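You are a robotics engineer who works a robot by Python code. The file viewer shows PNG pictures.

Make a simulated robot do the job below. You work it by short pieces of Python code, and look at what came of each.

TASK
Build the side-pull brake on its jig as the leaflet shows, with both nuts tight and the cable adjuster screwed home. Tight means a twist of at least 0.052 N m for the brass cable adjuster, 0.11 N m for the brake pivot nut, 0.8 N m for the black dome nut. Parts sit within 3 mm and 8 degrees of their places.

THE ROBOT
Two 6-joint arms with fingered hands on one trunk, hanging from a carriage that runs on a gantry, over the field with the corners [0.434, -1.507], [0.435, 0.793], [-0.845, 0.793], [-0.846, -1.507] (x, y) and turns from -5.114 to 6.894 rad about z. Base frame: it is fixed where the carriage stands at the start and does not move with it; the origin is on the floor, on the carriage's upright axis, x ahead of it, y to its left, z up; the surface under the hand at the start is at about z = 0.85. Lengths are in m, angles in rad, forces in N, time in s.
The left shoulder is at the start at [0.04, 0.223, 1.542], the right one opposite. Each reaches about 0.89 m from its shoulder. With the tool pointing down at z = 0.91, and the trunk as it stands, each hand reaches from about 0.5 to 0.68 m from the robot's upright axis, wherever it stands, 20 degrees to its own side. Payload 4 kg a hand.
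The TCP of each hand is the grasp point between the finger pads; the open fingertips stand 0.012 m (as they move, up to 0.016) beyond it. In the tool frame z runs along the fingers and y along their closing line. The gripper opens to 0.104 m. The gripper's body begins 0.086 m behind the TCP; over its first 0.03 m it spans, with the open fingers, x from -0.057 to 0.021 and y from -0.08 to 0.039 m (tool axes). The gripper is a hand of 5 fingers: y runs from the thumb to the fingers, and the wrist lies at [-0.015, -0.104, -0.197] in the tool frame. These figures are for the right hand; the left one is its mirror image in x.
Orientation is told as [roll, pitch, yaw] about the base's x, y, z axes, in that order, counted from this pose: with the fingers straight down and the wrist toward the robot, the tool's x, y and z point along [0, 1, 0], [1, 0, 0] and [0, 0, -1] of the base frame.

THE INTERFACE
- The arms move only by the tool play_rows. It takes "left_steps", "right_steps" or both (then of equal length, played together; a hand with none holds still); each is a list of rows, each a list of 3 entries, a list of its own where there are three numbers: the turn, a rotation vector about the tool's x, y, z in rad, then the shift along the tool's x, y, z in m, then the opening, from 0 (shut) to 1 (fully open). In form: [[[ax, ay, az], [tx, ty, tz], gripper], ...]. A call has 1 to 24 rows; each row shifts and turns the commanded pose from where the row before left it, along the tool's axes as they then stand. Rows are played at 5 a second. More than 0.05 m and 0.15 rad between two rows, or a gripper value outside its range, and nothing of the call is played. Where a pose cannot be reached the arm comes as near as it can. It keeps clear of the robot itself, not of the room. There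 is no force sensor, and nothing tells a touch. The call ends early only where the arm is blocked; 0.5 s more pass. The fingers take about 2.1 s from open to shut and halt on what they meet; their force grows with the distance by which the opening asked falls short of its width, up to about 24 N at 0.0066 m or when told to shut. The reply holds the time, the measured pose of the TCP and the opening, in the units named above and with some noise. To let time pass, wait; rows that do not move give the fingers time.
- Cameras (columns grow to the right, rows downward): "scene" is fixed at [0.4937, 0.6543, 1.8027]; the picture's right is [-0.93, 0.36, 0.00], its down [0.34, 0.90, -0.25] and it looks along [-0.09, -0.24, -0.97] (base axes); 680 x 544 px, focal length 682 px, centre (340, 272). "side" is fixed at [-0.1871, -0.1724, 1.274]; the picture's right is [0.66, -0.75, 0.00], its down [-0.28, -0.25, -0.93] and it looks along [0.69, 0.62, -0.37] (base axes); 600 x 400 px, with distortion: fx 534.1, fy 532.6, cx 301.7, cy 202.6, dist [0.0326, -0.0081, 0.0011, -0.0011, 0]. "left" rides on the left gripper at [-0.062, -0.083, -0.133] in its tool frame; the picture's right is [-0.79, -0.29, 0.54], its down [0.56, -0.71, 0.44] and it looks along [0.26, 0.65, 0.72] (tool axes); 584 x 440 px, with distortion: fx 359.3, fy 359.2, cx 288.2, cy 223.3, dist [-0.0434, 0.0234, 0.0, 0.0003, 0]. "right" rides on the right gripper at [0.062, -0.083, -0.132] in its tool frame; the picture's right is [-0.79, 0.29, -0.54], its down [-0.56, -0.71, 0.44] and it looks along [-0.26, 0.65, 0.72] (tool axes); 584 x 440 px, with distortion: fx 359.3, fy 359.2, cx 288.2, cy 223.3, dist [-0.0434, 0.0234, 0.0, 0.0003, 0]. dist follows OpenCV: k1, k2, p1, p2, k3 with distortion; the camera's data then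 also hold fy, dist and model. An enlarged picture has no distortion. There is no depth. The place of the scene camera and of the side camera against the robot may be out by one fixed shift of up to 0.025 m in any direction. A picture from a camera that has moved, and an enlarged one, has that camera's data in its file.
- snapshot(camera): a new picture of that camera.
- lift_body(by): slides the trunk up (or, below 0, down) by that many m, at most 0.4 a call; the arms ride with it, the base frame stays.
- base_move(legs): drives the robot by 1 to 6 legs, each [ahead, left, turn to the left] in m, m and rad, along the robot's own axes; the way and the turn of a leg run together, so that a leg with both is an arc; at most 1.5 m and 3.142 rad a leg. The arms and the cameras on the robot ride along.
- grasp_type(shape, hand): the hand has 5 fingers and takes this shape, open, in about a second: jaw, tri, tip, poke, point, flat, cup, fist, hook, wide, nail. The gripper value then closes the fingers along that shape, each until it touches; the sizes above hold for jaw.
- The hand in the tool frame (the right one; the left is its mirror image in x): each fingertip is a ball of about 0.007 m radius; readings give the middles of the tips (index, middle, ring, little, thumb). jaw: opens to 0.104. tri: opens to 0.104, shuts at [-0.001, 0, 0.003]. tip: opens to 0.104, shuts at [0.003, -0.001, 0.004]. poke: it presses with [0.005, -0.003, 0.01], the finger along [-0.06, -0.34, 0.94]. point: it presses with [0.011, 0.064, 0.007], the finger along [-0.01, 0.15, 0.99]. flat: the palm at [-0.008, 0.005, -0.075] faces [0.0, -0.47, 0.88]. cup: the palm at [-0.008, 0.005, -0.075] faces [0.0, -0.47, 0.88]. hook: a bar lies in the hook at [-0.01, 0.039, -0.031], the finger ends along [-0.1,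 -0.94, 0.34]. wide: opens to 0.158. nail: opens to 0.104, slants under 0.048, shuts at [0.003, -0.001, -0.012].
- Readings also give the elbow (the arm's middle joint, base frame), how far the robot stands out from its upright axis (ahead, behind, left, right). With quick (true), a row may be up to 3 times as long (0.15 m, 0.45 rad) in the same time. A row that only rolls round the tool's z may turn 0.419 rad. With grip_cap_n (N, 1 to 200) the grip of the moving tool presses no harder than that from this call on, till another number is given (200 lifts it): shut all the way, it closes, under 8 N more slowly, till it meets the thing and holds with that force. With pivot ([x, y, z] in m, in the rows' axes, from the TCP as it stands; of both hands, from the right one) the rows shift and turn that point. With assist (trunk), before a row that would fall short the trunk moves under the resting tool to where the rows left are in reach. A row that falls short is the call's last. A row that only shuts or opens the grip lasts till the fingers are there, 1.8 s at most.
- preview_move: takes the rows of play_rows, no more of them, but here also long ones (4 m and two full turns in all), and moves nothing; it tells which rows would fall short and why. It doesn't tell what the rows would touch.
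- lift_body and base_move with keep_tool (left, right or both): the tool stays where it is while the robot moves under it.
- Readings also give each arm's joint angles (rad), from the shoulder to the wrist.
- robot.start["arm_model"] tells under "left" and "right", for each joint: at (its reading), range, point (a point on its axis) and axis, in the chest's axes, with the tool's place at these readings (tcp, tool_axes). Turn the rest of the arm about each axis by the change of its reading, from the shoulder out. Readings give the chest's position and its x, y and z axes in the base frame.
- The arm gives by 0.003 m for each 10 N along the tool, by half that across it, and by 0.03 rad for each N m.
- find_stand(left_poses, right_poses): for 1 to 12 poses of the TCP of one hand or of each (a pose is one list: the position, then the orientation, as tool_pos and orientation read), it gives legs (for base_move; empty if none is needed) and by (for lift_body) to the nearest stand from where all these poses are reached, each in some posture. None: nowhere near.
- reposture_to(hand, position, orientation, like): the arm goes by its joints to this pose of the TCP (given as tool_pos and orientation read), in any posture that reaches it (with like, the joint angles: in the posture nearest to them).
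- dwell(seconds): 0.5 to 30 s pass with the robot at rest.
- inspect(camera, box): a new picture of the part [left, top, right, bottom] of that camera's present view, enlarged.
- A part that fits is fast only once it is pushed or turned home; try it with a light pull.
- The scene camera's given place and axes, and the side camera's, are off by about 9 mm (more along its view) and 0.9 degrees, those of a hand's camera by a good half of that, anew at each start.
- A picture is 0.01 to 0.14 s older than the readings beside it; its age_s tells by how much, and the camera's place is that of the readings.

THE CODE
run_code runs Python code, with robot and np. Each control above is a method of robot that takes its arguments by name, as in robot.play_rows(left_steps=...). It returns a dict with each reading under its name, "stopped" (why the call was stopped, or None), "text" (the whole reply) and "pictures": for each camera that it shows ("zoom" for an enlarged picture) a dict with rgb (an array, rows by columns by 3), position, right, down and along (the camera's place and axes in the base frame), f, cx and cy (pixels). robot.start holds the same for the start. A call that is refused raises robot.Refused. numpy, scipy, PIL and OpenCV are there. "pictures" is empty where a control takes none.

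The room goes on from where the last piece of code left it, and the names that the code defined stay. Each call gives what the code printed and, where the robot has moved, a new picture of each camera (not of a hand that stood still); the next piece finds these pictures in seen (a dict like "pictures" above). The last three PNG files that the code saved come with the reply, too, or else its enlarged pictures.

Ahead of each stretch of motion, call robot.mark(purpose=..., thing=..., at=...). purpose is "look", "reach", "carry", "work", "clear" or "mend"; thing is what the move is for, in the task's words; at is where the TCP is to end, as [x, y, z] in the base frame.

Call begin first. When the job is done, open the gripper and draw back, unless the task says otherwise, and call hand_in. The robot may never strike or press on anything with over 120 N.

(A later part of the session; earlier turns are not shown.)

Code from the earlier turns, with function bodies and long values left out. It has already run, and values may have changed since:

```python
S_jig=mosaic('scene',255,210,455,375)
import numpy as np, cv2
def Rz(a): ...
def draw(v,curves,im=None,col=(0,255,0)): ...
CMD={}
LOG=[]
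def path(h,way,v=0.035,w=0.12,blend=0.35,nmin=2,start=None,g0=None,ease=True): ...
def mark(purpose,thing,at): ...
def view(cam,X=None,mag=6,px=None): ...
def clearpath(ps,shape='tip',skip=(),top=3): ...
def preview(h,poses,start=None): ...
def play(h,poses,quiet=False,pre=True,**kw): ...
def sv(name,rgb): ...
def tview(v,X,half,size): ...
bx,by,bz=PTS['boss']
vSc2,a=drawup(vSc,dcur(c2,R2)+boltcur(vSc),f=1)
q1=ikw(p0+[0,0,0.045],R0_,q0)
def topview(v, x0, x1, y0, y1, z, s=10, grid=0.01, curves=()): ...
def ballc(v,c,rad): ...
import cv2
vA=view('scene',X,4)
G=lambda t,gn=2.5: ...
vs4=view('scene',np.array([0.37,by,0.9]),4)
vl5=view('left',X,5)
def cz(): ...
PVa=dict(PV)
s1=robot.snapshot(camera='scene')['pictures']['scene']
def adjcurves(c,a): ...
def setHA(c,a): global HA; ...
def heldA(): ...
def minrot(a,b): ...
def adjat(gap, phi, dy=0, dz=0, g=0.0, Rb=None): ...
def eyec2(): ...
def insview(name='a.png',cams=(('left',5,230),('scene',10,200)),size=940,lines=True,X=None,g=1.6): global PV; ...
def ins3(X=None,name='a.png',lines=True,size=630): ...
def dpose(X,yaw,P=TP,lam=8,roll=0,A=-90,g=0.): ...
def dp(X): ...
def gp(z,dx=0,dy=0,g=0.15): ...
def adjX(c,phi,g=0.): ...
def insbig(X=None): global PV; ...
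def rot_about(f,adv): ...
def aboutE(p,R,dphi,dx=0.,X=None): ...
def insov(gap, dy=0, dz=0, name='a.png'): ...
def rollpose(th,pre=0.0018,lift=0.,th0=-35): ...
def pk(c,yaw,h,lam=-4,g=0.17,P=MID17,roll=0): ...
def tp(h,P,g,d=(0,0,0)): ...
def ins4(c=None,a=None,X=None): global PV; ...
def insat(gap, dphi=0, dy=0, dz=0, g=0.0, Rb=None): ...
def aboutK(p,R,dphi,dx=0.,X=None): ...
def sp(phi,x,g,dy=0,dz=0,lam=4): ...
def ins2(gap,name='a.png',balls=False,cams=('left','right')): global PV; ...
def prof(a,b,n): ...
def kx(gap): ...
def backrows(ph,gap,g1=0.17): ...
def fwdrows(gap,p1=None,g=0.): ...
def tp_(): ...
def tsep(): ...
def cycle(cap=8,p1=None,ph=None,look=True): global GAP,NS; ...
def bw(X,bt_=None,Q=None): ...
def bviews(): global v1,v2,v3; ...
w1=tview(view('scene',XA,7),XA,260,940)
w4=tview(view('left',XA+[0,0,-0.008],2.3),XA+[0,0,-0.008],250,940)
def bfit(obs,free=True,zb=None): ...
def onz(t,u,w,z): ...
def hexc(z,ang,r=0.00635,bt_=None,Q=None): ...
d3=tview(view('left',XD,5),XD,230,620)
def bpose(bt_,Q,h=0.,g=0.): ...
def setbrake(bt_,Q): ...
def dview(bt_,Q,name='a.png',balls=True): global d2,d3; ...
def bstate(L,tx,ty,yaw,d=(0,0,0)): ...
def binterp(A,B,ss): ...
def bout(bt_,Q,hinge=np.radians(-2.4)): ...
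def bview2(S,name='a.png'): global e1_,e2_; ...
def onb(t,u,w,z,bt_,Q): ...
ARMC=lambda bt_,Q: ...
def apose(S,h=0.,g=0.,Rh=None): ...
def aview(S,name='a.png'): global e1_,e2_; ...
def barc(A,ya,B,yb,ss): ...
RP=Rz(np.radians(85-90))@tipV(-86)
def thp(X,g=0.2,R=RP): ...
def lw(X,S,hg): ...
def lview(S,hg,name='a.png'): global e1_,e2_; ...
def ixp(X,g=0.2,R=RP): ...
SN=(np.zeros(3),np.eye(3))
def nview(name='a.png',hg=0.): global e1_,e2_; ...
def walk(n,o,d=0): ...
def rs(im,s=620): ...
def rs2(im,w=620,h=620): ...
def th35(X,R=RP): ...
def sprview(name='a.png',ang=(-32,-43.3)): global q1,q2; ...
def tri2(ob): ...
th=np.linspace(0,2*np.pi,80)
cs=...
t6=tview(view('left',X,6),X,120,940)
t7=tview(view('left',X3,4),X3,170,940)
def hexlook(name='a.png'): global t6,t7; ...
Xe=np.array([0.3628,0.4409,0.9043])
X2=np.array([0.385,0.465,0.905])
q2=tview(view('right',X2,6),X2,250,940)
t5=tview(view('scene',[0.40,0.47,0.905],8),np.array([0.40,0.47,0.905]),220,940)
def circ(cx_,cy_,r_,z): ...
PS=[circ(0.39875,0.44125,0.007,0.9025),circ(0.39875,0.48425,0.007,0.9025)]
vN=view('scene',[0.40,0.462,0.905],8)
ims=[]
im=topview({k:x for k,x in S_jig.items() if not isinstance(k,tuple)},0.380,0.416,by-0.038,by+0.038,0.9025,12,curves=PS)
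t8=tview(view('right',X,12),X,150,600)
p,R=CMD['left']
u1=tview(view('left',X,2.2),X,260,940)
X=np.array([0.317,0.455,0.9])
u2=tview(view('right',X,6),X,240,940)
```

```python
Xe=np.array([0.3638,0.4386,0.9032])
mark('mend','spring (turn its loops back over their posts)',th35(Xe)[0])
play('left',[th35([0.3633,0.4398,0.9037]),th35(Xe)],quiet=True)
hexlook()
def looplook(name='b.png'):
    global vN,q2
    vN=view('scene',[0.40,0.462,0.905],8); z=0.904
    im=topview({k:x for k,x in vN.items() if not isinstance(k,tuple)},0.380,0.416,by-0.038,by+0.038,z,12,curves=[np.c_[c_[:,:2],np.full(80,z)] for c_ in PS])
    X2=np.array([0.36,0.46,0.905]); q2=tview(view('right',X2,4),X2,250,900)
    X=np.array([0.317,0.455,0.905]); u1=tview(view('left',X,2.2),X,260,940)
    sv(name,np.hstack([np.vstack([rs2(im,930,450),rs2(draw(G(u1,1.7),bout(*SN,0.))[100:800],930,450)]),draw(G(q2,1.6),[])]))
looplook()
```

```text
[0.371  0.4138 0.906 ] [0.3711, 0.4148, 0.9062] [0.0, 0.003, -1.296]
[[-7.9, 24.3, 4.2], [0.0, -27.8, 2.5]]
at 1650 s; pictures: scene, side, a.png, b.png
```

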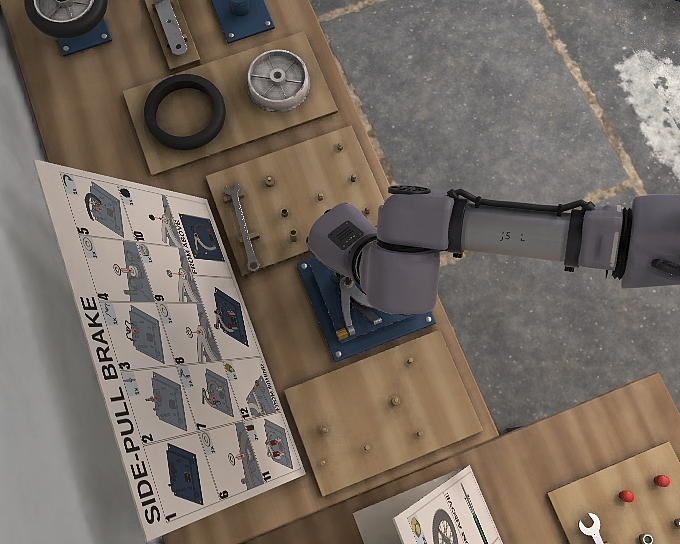

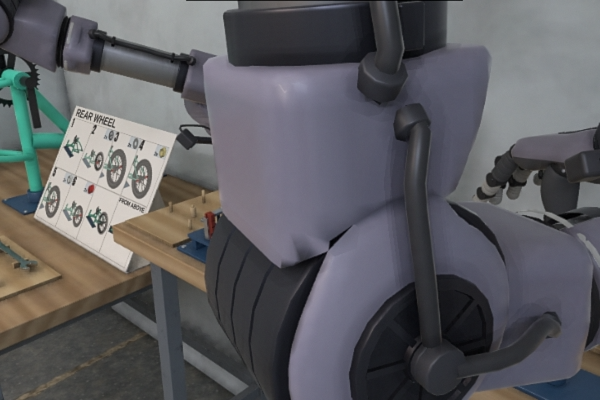

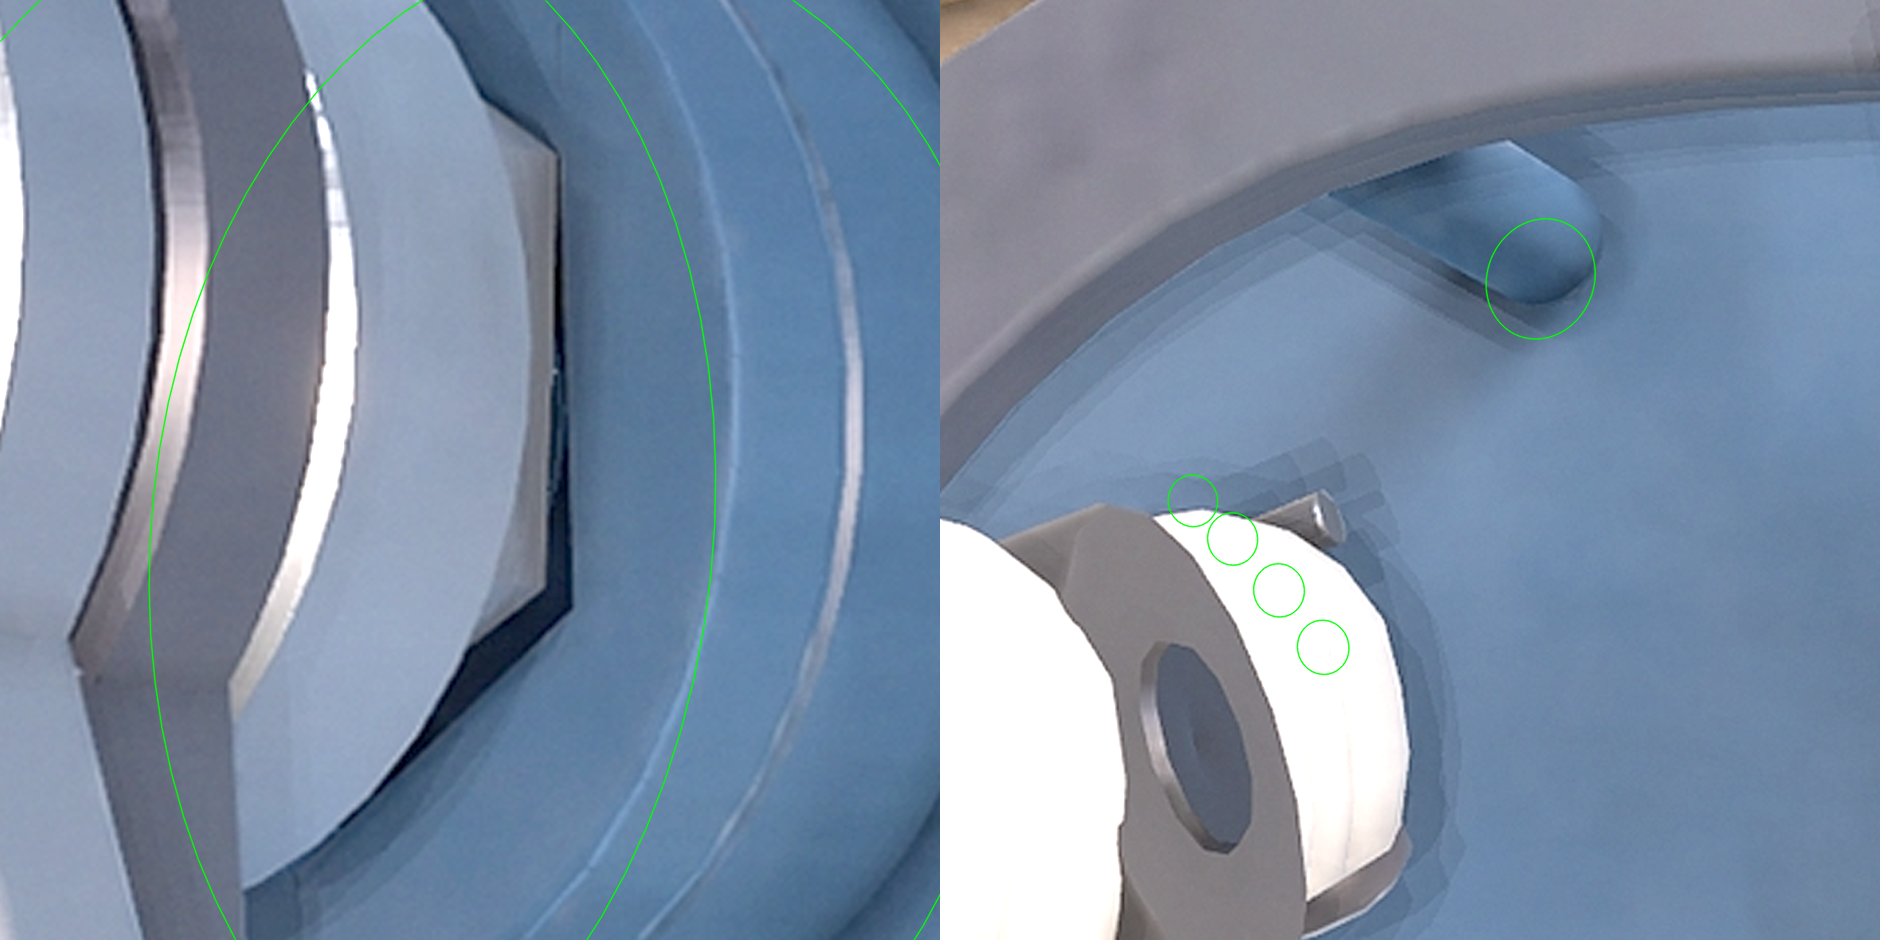

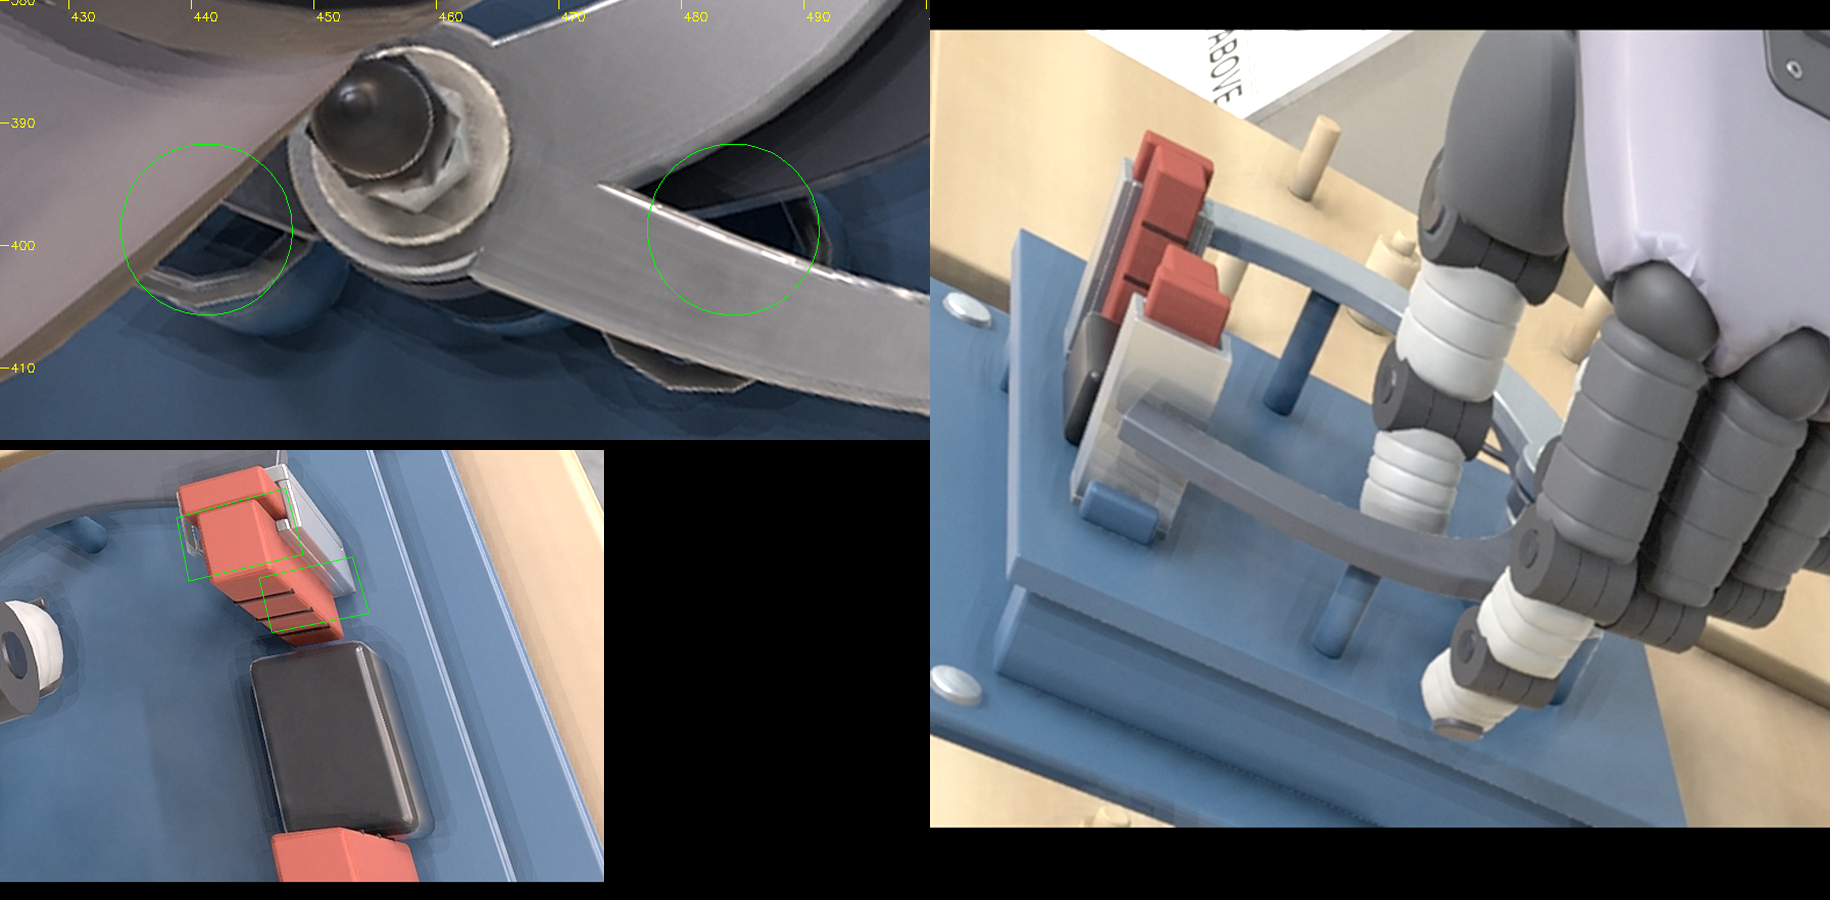

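```python
Xe=np.array([0.3648,0.4358,0.9030])
mark('mend','spring (turn its loops back over their posts)',th35(Xe)[0])
play('left',[th35([0.3643,0.4372,0.9031]),th35(Xe)],quiet=True)
hexlook(); looplook()
```

```text
[0.372  0.411  0.9058] [0.3701, 0.4136, 0.9064] [0.002, 0.006, -1.297]
[[-7.9, 24.3, 4.2], [0.5, -29.7, 2.4]]
at 1651 s; pictures: scene, side, a.png, b.png
```

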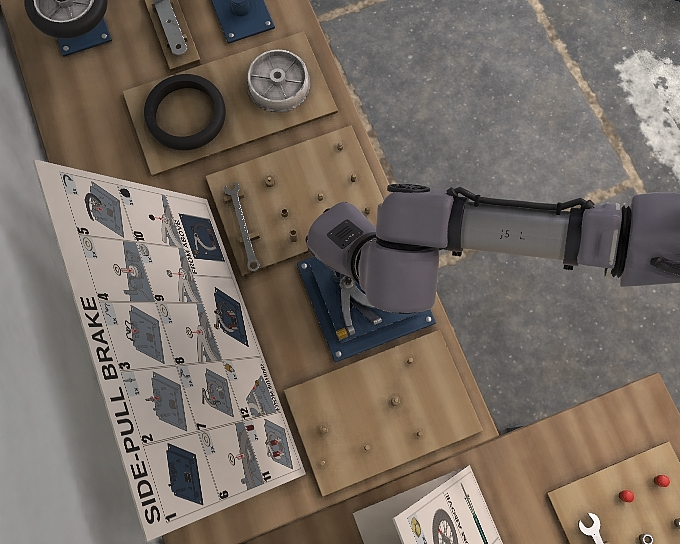

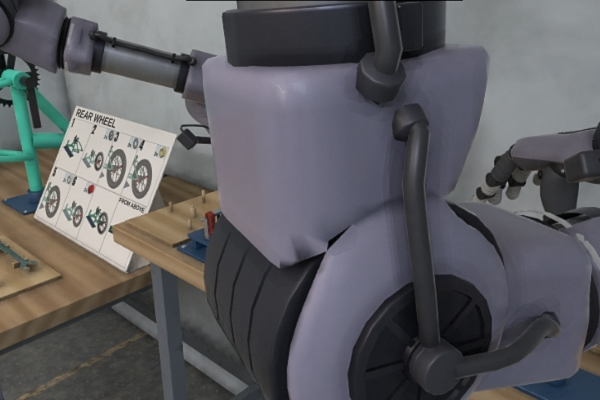

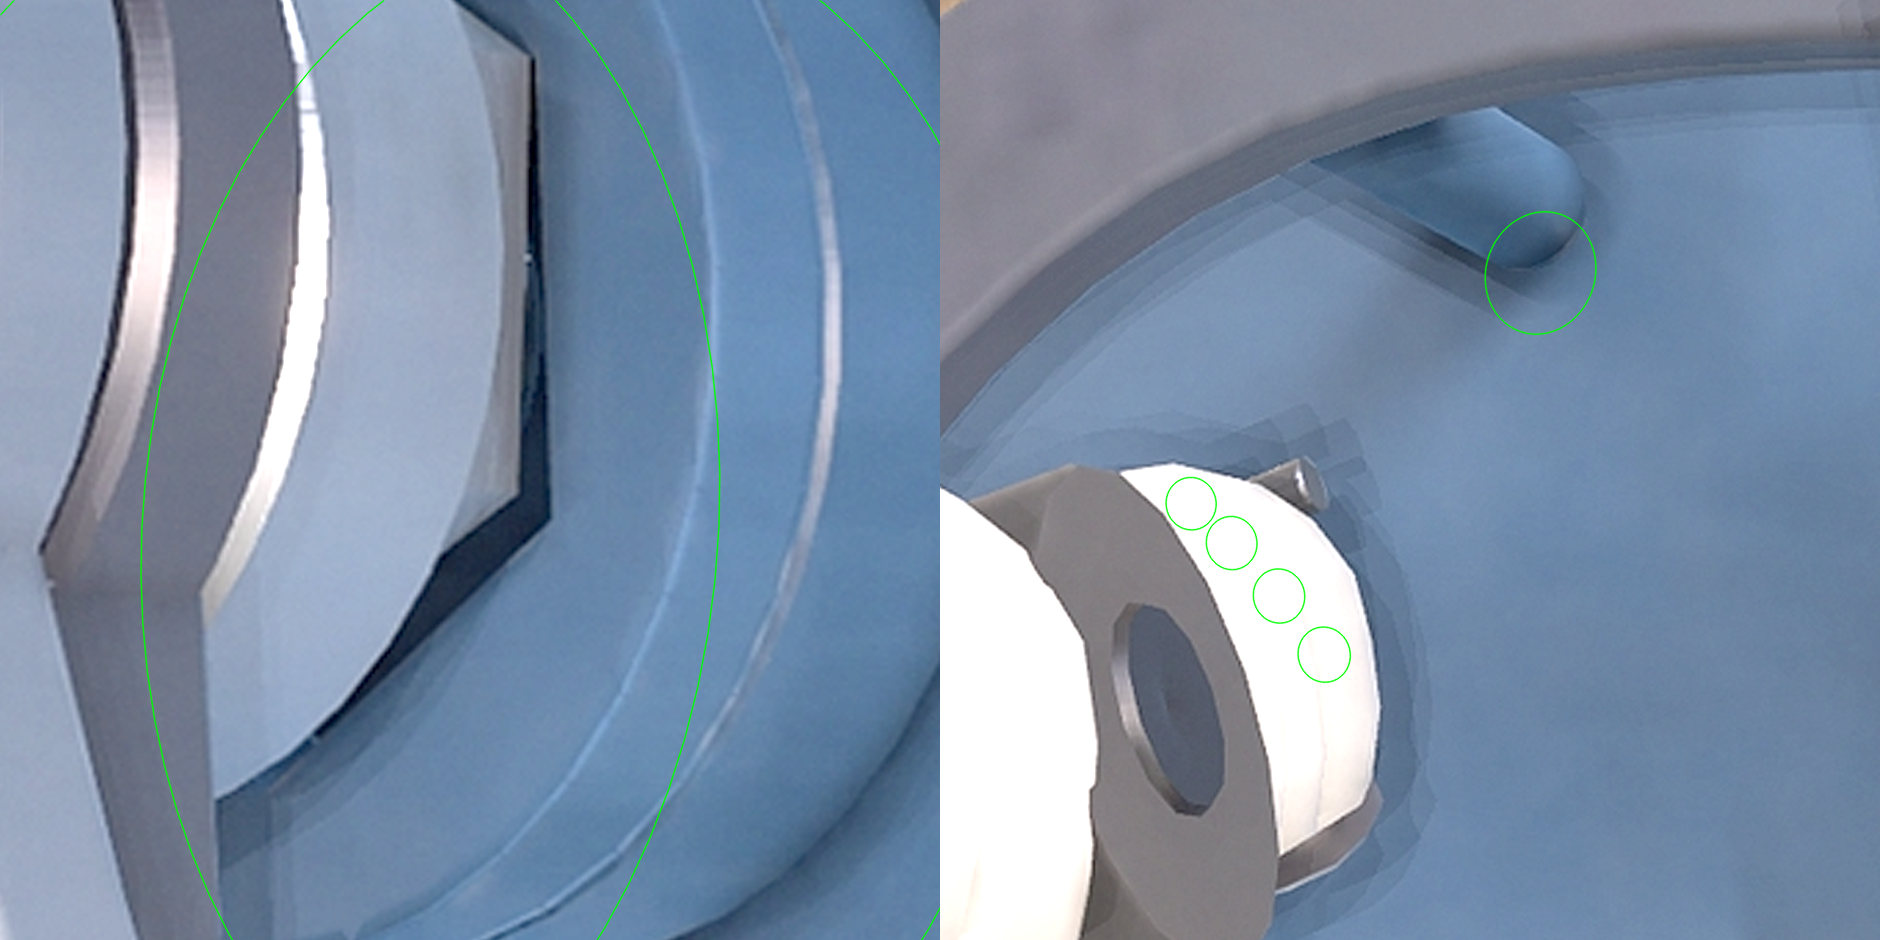

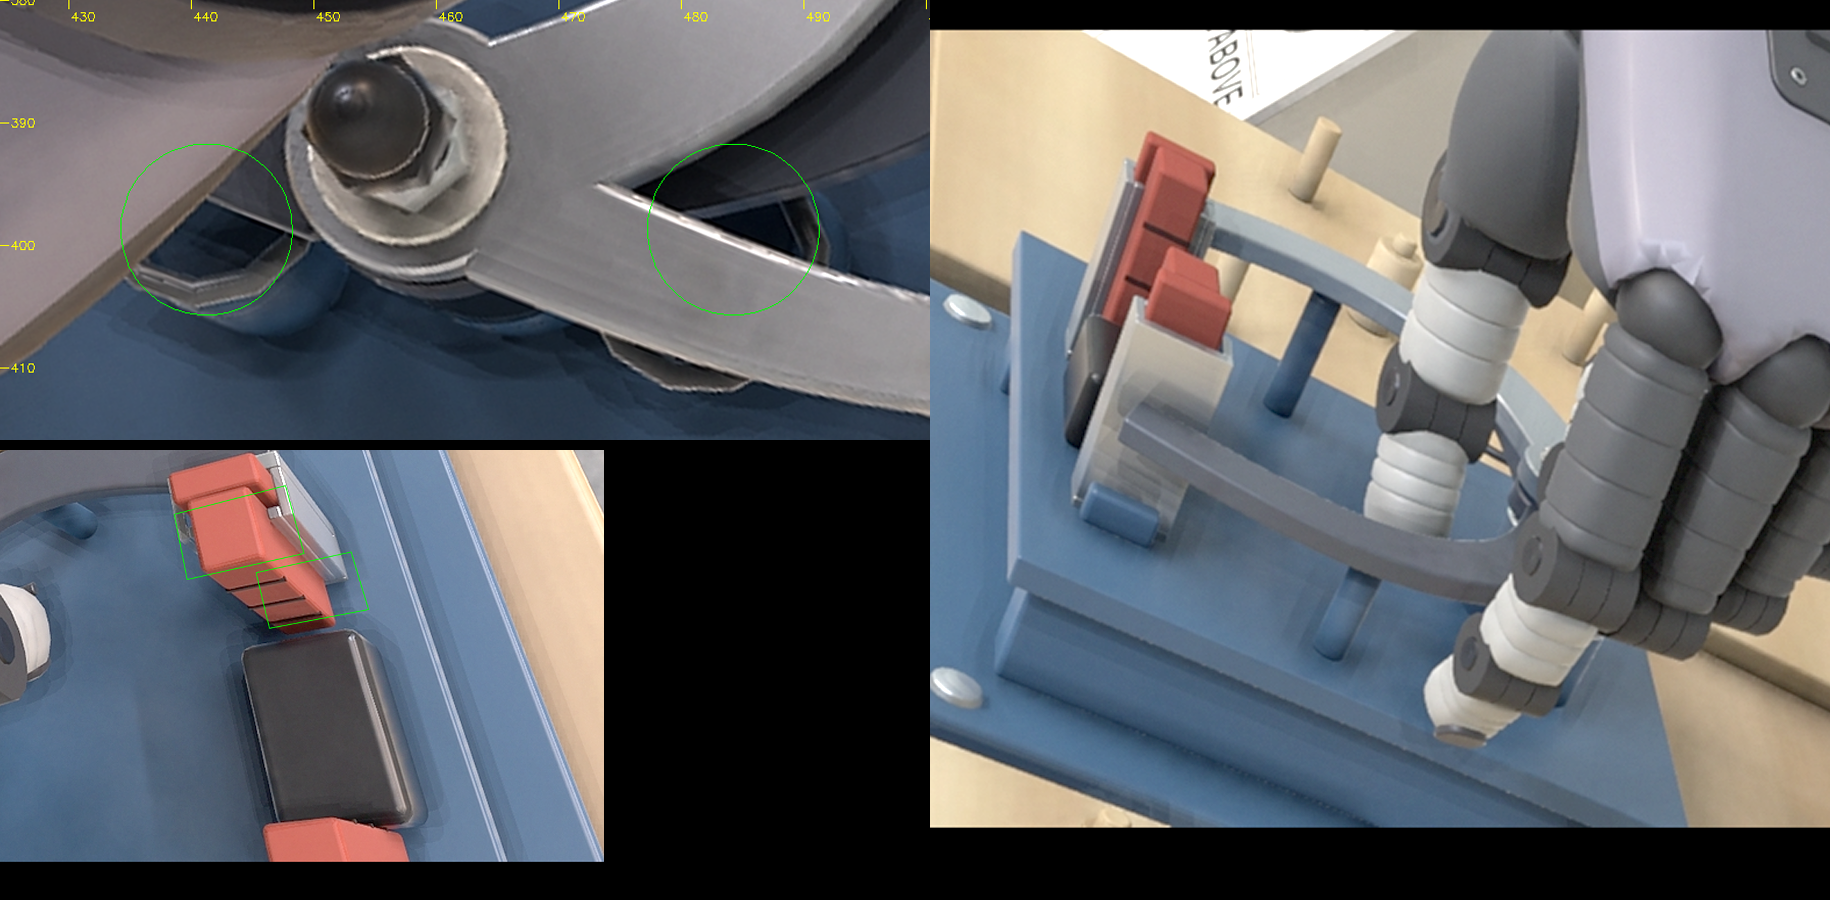

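```python
def thr():
    r_=LOG[-1]; return np.array(r_['left_tool_pos'])+CMD['left'][1]@np.array(r_['left_fingertips'][4])
T0=thr(); print(T0.round(4))
mark('mend','spring (turn its loops back over their posts)',th35(Xe+[0.0015,-0.004,0])[0])
for i in range(3):
    Xe=Xe+[0.0005,-0.0014,0]
    play('left',[th35(Xe)],quiet=True)
    print(i,'lag',((np.array(LOG[-1]['left_tool_pos'])-CMD['left'][0])*1e3).round(1),LOG[-1]['left_orientation'],'thumb',(np.array(LOG[-1]['left_fingertips'][4])*1e3).round(1),'adv',((thr()-T0)*1e3).round(1))
    if np.linalg.norm((thr()-T0)[:2])>0.0018: break
hexlook(); looplook()
```

```text
[0.3625 0.4423 0.904 ]
0 lag [-2.1  4.   0.3] [0.0, 0.008, -1.297] thumb [  0.5 -29.7   2.4] adv [ 0.3  0.  -0.3]
1 lag [-0.3  4.7  0.8] [-0.002, 0.01, -1.294] thumb [  0.4 -28.3   4.5] adv [ 2.9 -2.1 -1.9]
[0.373  0.4082 0.9058] [0.3727, 0.4129, 0.9066] [-0.002, 0.01, -1.294]
[[-7.9, 24.3, 4.2], [0.4, -28.3, 4.5]]
at 1652 s; pictures: scene, side, a.png, b.png
```

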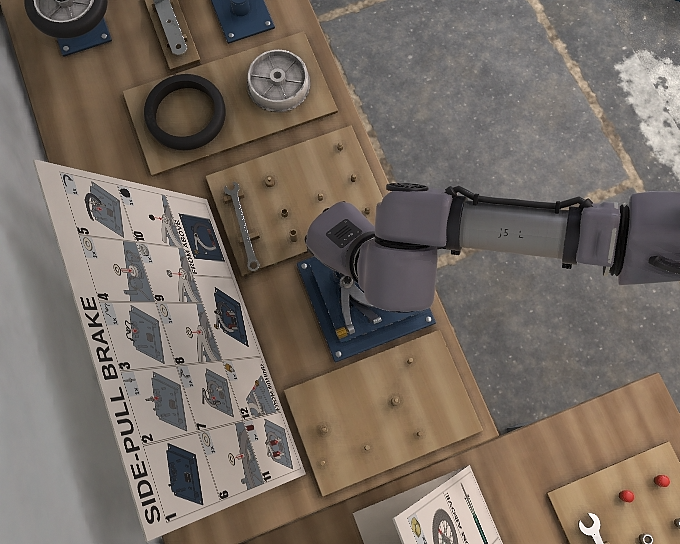

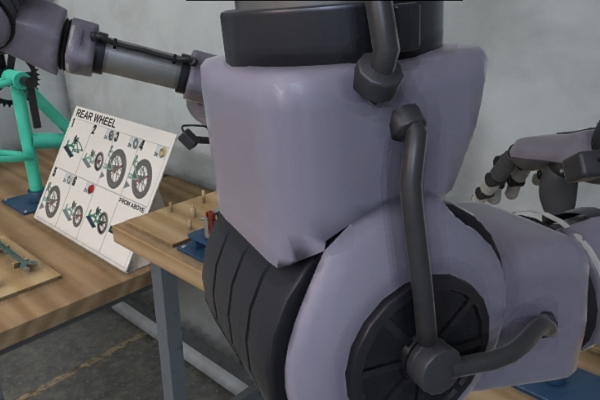

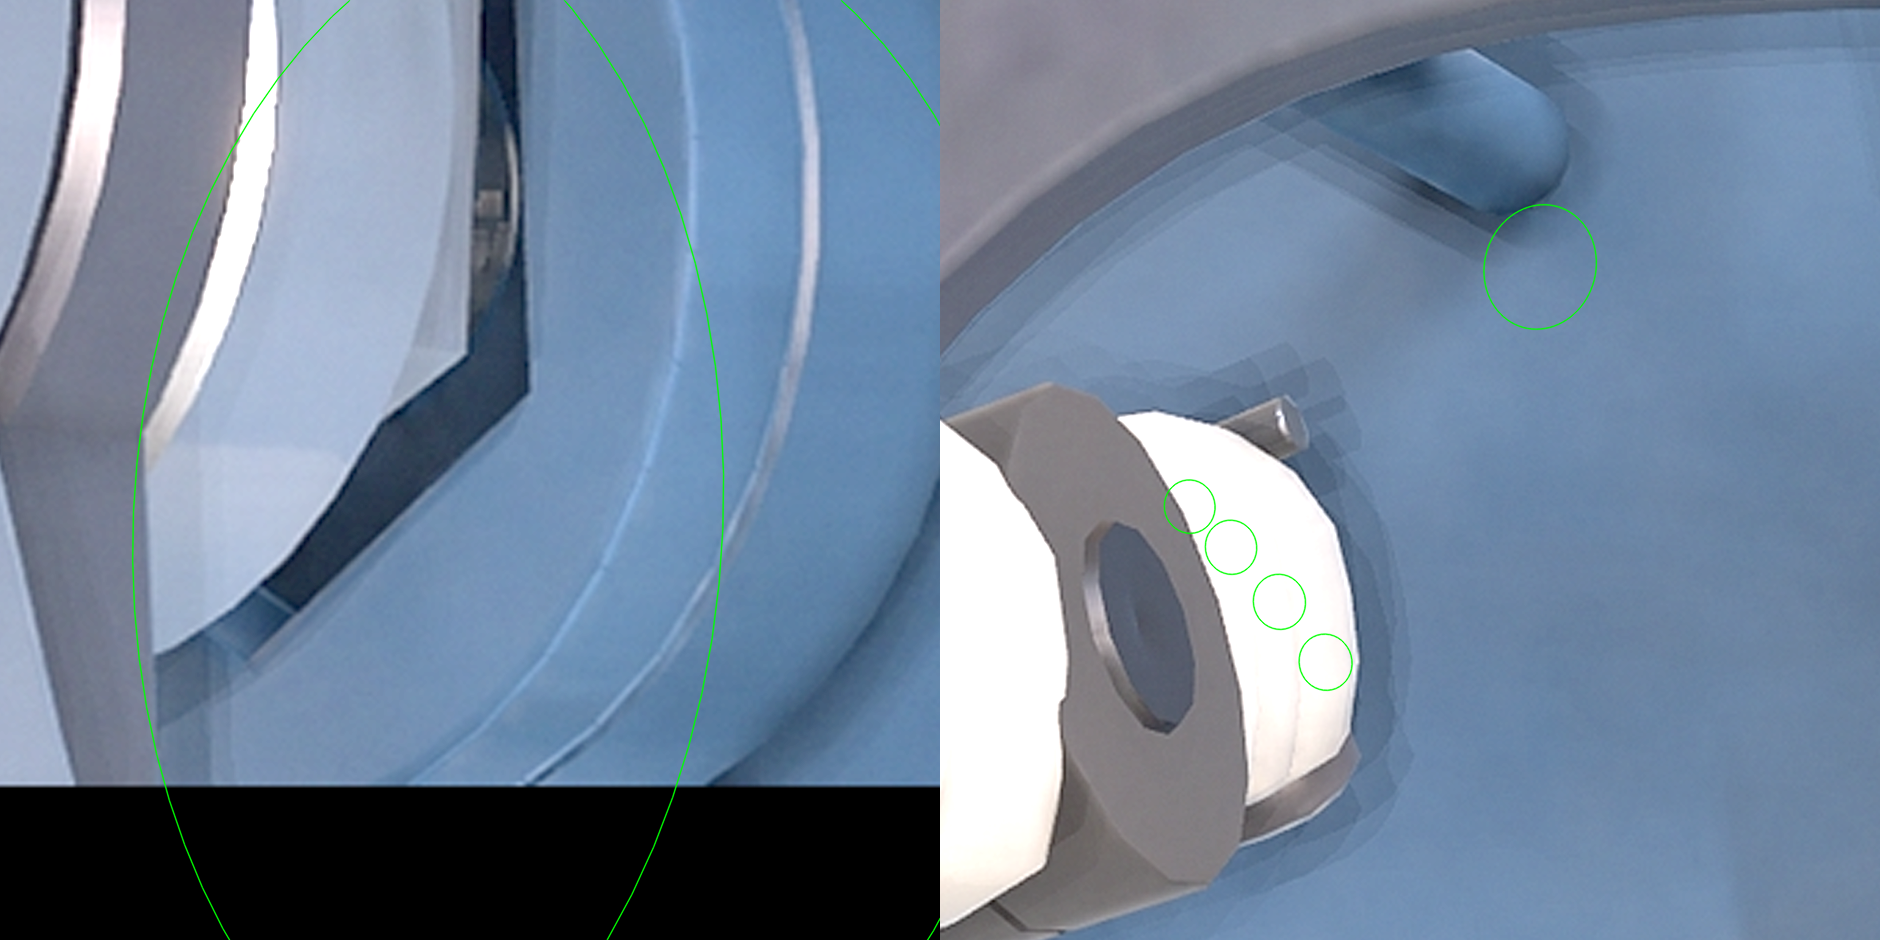

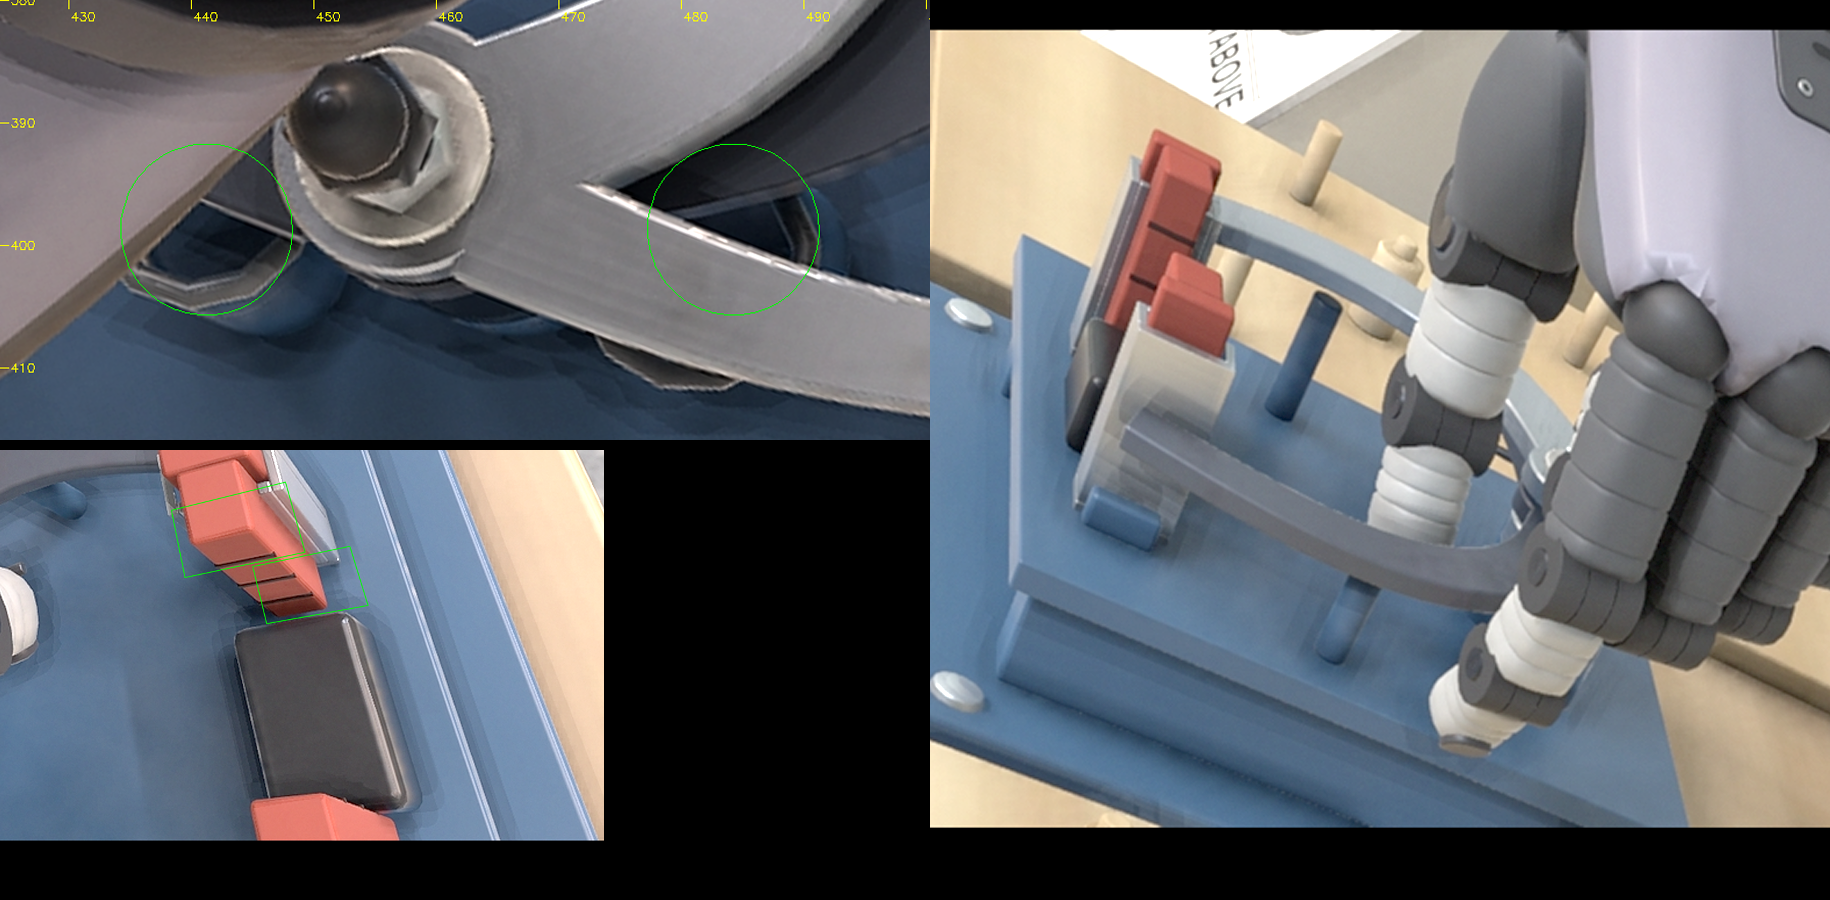

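```python
ims=[]
for nm in ['s1','w1','S_scene','vSw','rS','d1']:
    v={k:x for k,x in globals()[nm].items() if not isinstance(k,tuple)}
    if 'cam' not in v: v['cam']='scene'
    try:
        im=topview(v,0.345,0.425,by-0.05,by+0.05,0.903,6.2,curves=PS)
    except Exception as e:
        print(nm,e); im=np.zeros((500,620,3),np.uint8)
    im=rs2(im,620,500).copy(); cv2.putText(im,nm,(45,45),0,0.8,(255,255,0),2); ims.append(im)
sv('a.png',np.vstack([np.hstack(ims[:3]),np.hstack(ims[3:])]))
ims=[rs2(draw(G(t,1.6),[])) for t in (w4,d3,e1_,vl5,PVa['right'],PVa['side'])]
sv('b.png',np.vstack([np.hstack(ims[:3]),np.hstack(ims[3:])]))
print([ (k,v) for k,v in w1.items() if k in('age_s','time_s')], list(s1.keys()))
```

```text
[('age_s', 0.097)] ['position', 'right', 'down', 'along', 'f', 'cx', 'cy', 'age_s', 'rgb']
at 1652 s; pictures: a.png, b.png
```

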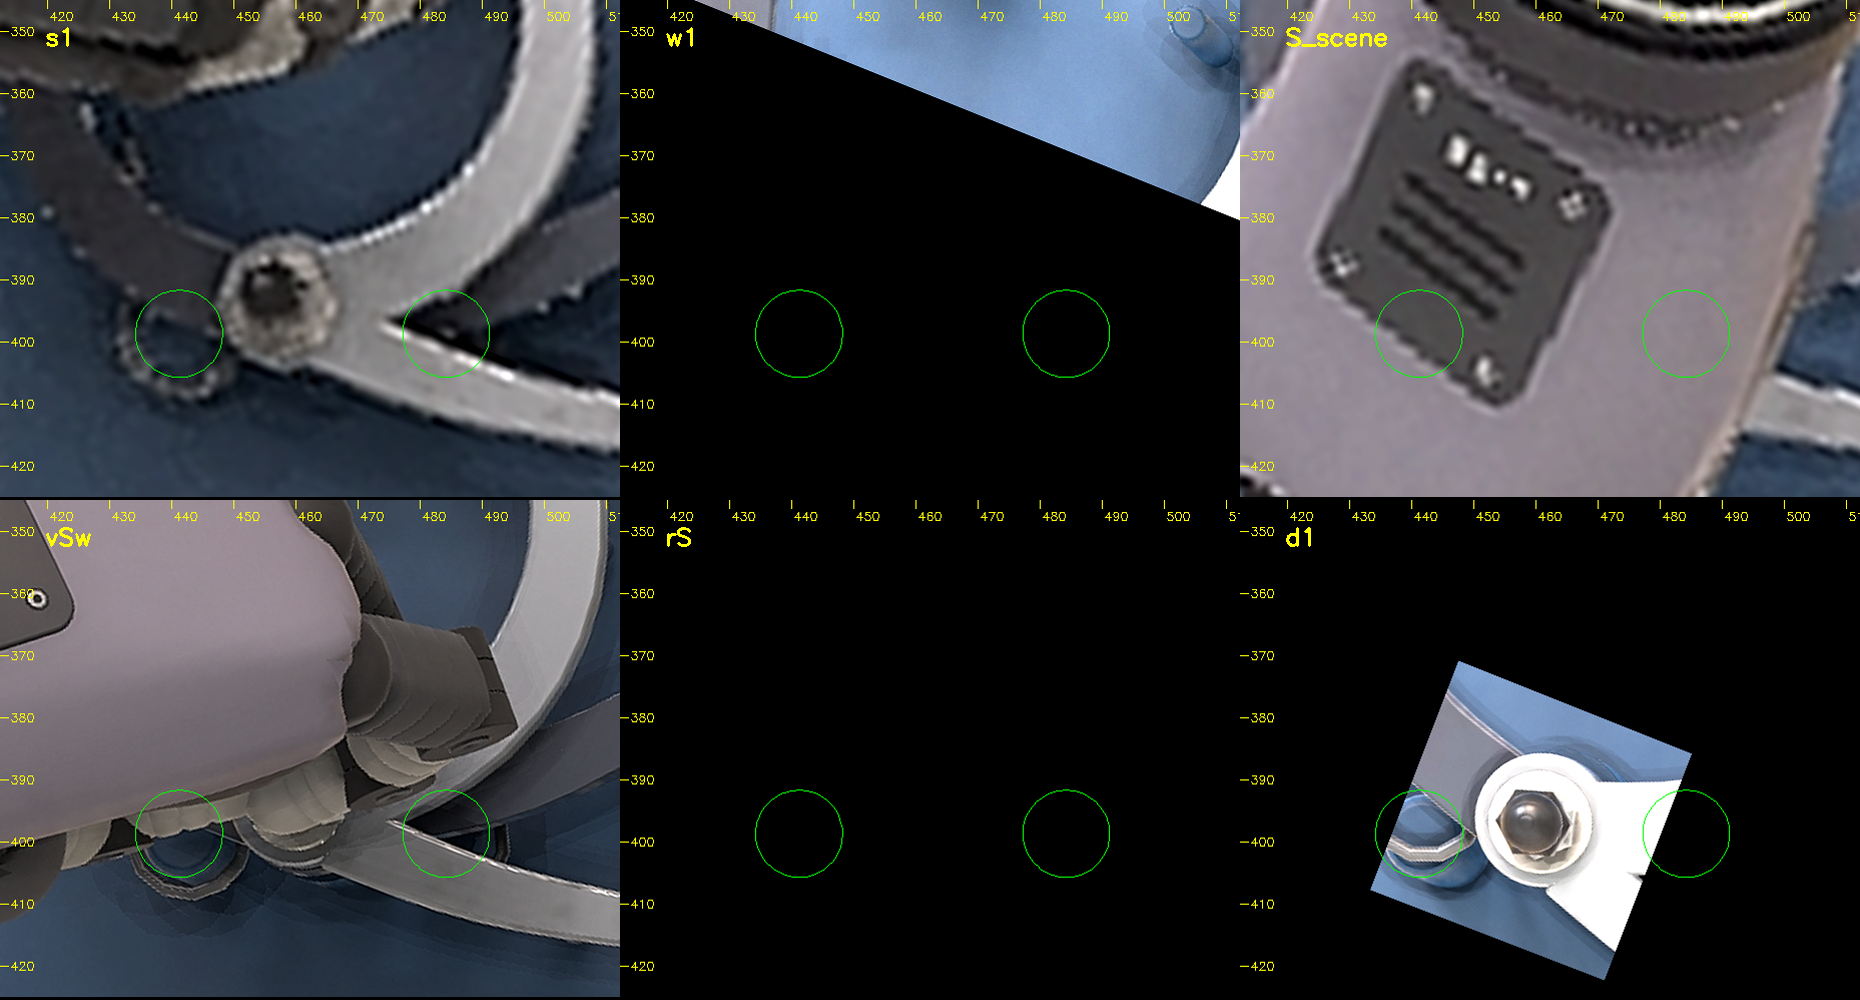

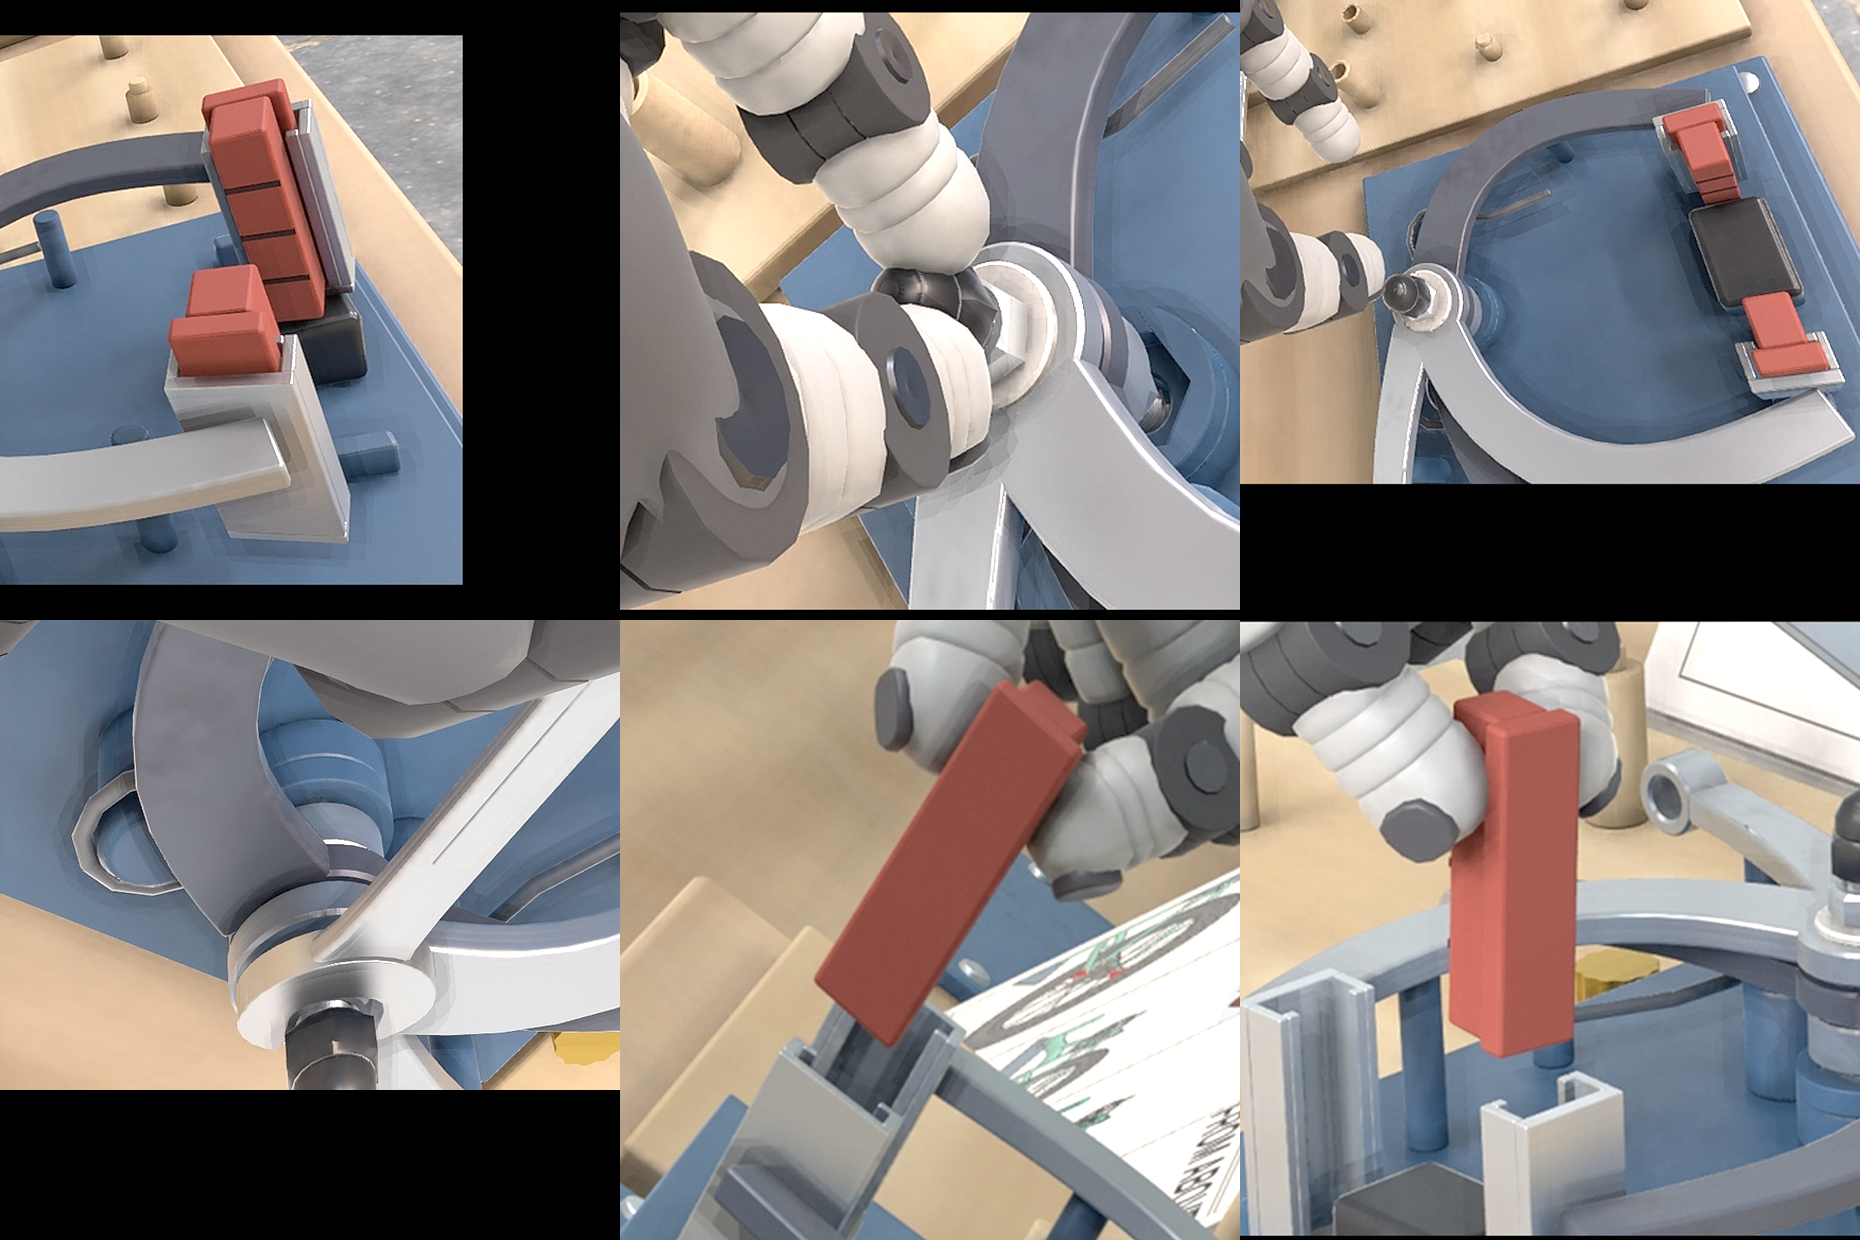

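```python
from scipy.spatial.transform import Rotation as Rot_
RQ=Rz(np.radians(8))@Rot_.from_rotvec(RP[:,0]*np.radians(-10)).as_matrix()@RP
def THg(g): return np.array([0.0003,-(0.0064+0.057*g),0.0028])
def IXg(g): return np.array([-0.0062-0.005*g,0.0082+0.046*g,0.0039])
def thq(X,g,R=RQ): return np.asarray(X,float)-R@THg(g),R,g
pq=thq([0.3618,0.4478,0.9032],0.33)
print(pq[0].round(4),'index',(pq[0]+RQ@IXg(0.33)).round(4))
ps=[th35([0.3645,0.4365,0.9032]),th35([0.3632,0.4405,0.9035]),th35([0.3624,0.4445,0.9037])]
ps+=path('left',[pq],v=0.004,w=0.07,start=(ps[-1][0],ps[-1][1]),g0=0.35)
print(len(ps),clearpath(ps[3:],'tip',top=5))
print(preview('left',ps) if 'preview' in globals() else '')
```

```text
[0.3713 0.4254 0.9103] index [0.3737 0.4006 0.9106]
9 [(6.1, 'thumb', 'dk2', 0), (6.5, 'thumb', 'dk3', 0), (8.1, 'thumb', 'dk1', 0), (9.5, 'thumb', 'dk4', 0), (10.5, 'thumb', 'deck', 4)]
[]
at 1652 s; pictures: scene, side
```

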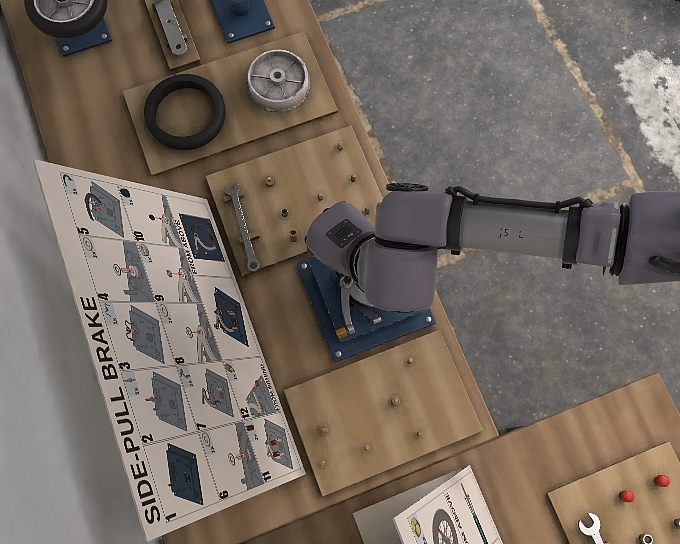

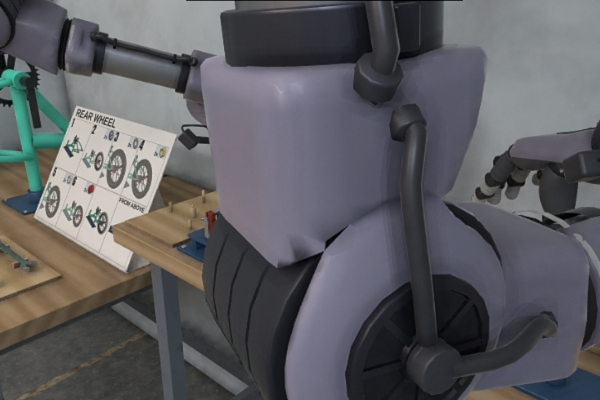

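```python
pq=thq([0.3610,0.4492,0.9022],0.30)
ps=[th35([0.3645,0.4365,0.9032]),th35([0.3632,0.4405,0.9035]),th35([0.3624,0.4445,0.9037])]
ps+=path('left',[pq],v=0.005,w=0.08,start=(ps[-1][0],ps[-1][1]),g0=0.35)
mark('mend','spring (pinch its leg against the dark arm)',pq[0])
play('left',ps,quiet=True)
def ixr():
    r_=LOG[-1]; return np.array(r_['left_tool_pos'])+CMD['left'][1]@np.array(r_['left_fingertips'][0])
print('lag',((np.array(LOG[-1]['left_tool_pos'])-CMD['left'][0])*1e3).round(1),'thumb',thr().round(4),'index',ixr().round(4)); tp_()
def pinlook(name='a.png'):
    global q1,q2
    X=np.array([0.368,0.428,0.905])
    q1=tview(view('left',X,2.6),X,210,940); q2=tview(view('right',X,7),X,220,940)
    b_=lambda t:[ballc(t,thr(),0.007),ballc(t,ixr(),0.007)]
    pc=[circ(0.35494,0.42,0.0027,0.884),circ(0.35494,0.42,0.0027,0.904)]
    sv(name,np.hstack([draw(G(q1,1.7),b_(q1)+pc[:1]),draw(G(q2,1.6),b_(q2)+pc)]))
pinlook(); looplook()
```

```text
lag [ 0.   0.5 -0.6] thumb [0.3602 0.4507 0.9001] index [0.3724 0.4054 0.9084]
[[-7.2, 22.1, 3.9], [-0.1, -25.0, 4.0]]
at 1654 s; pictures: scene, left, side, a.png, b.png
```

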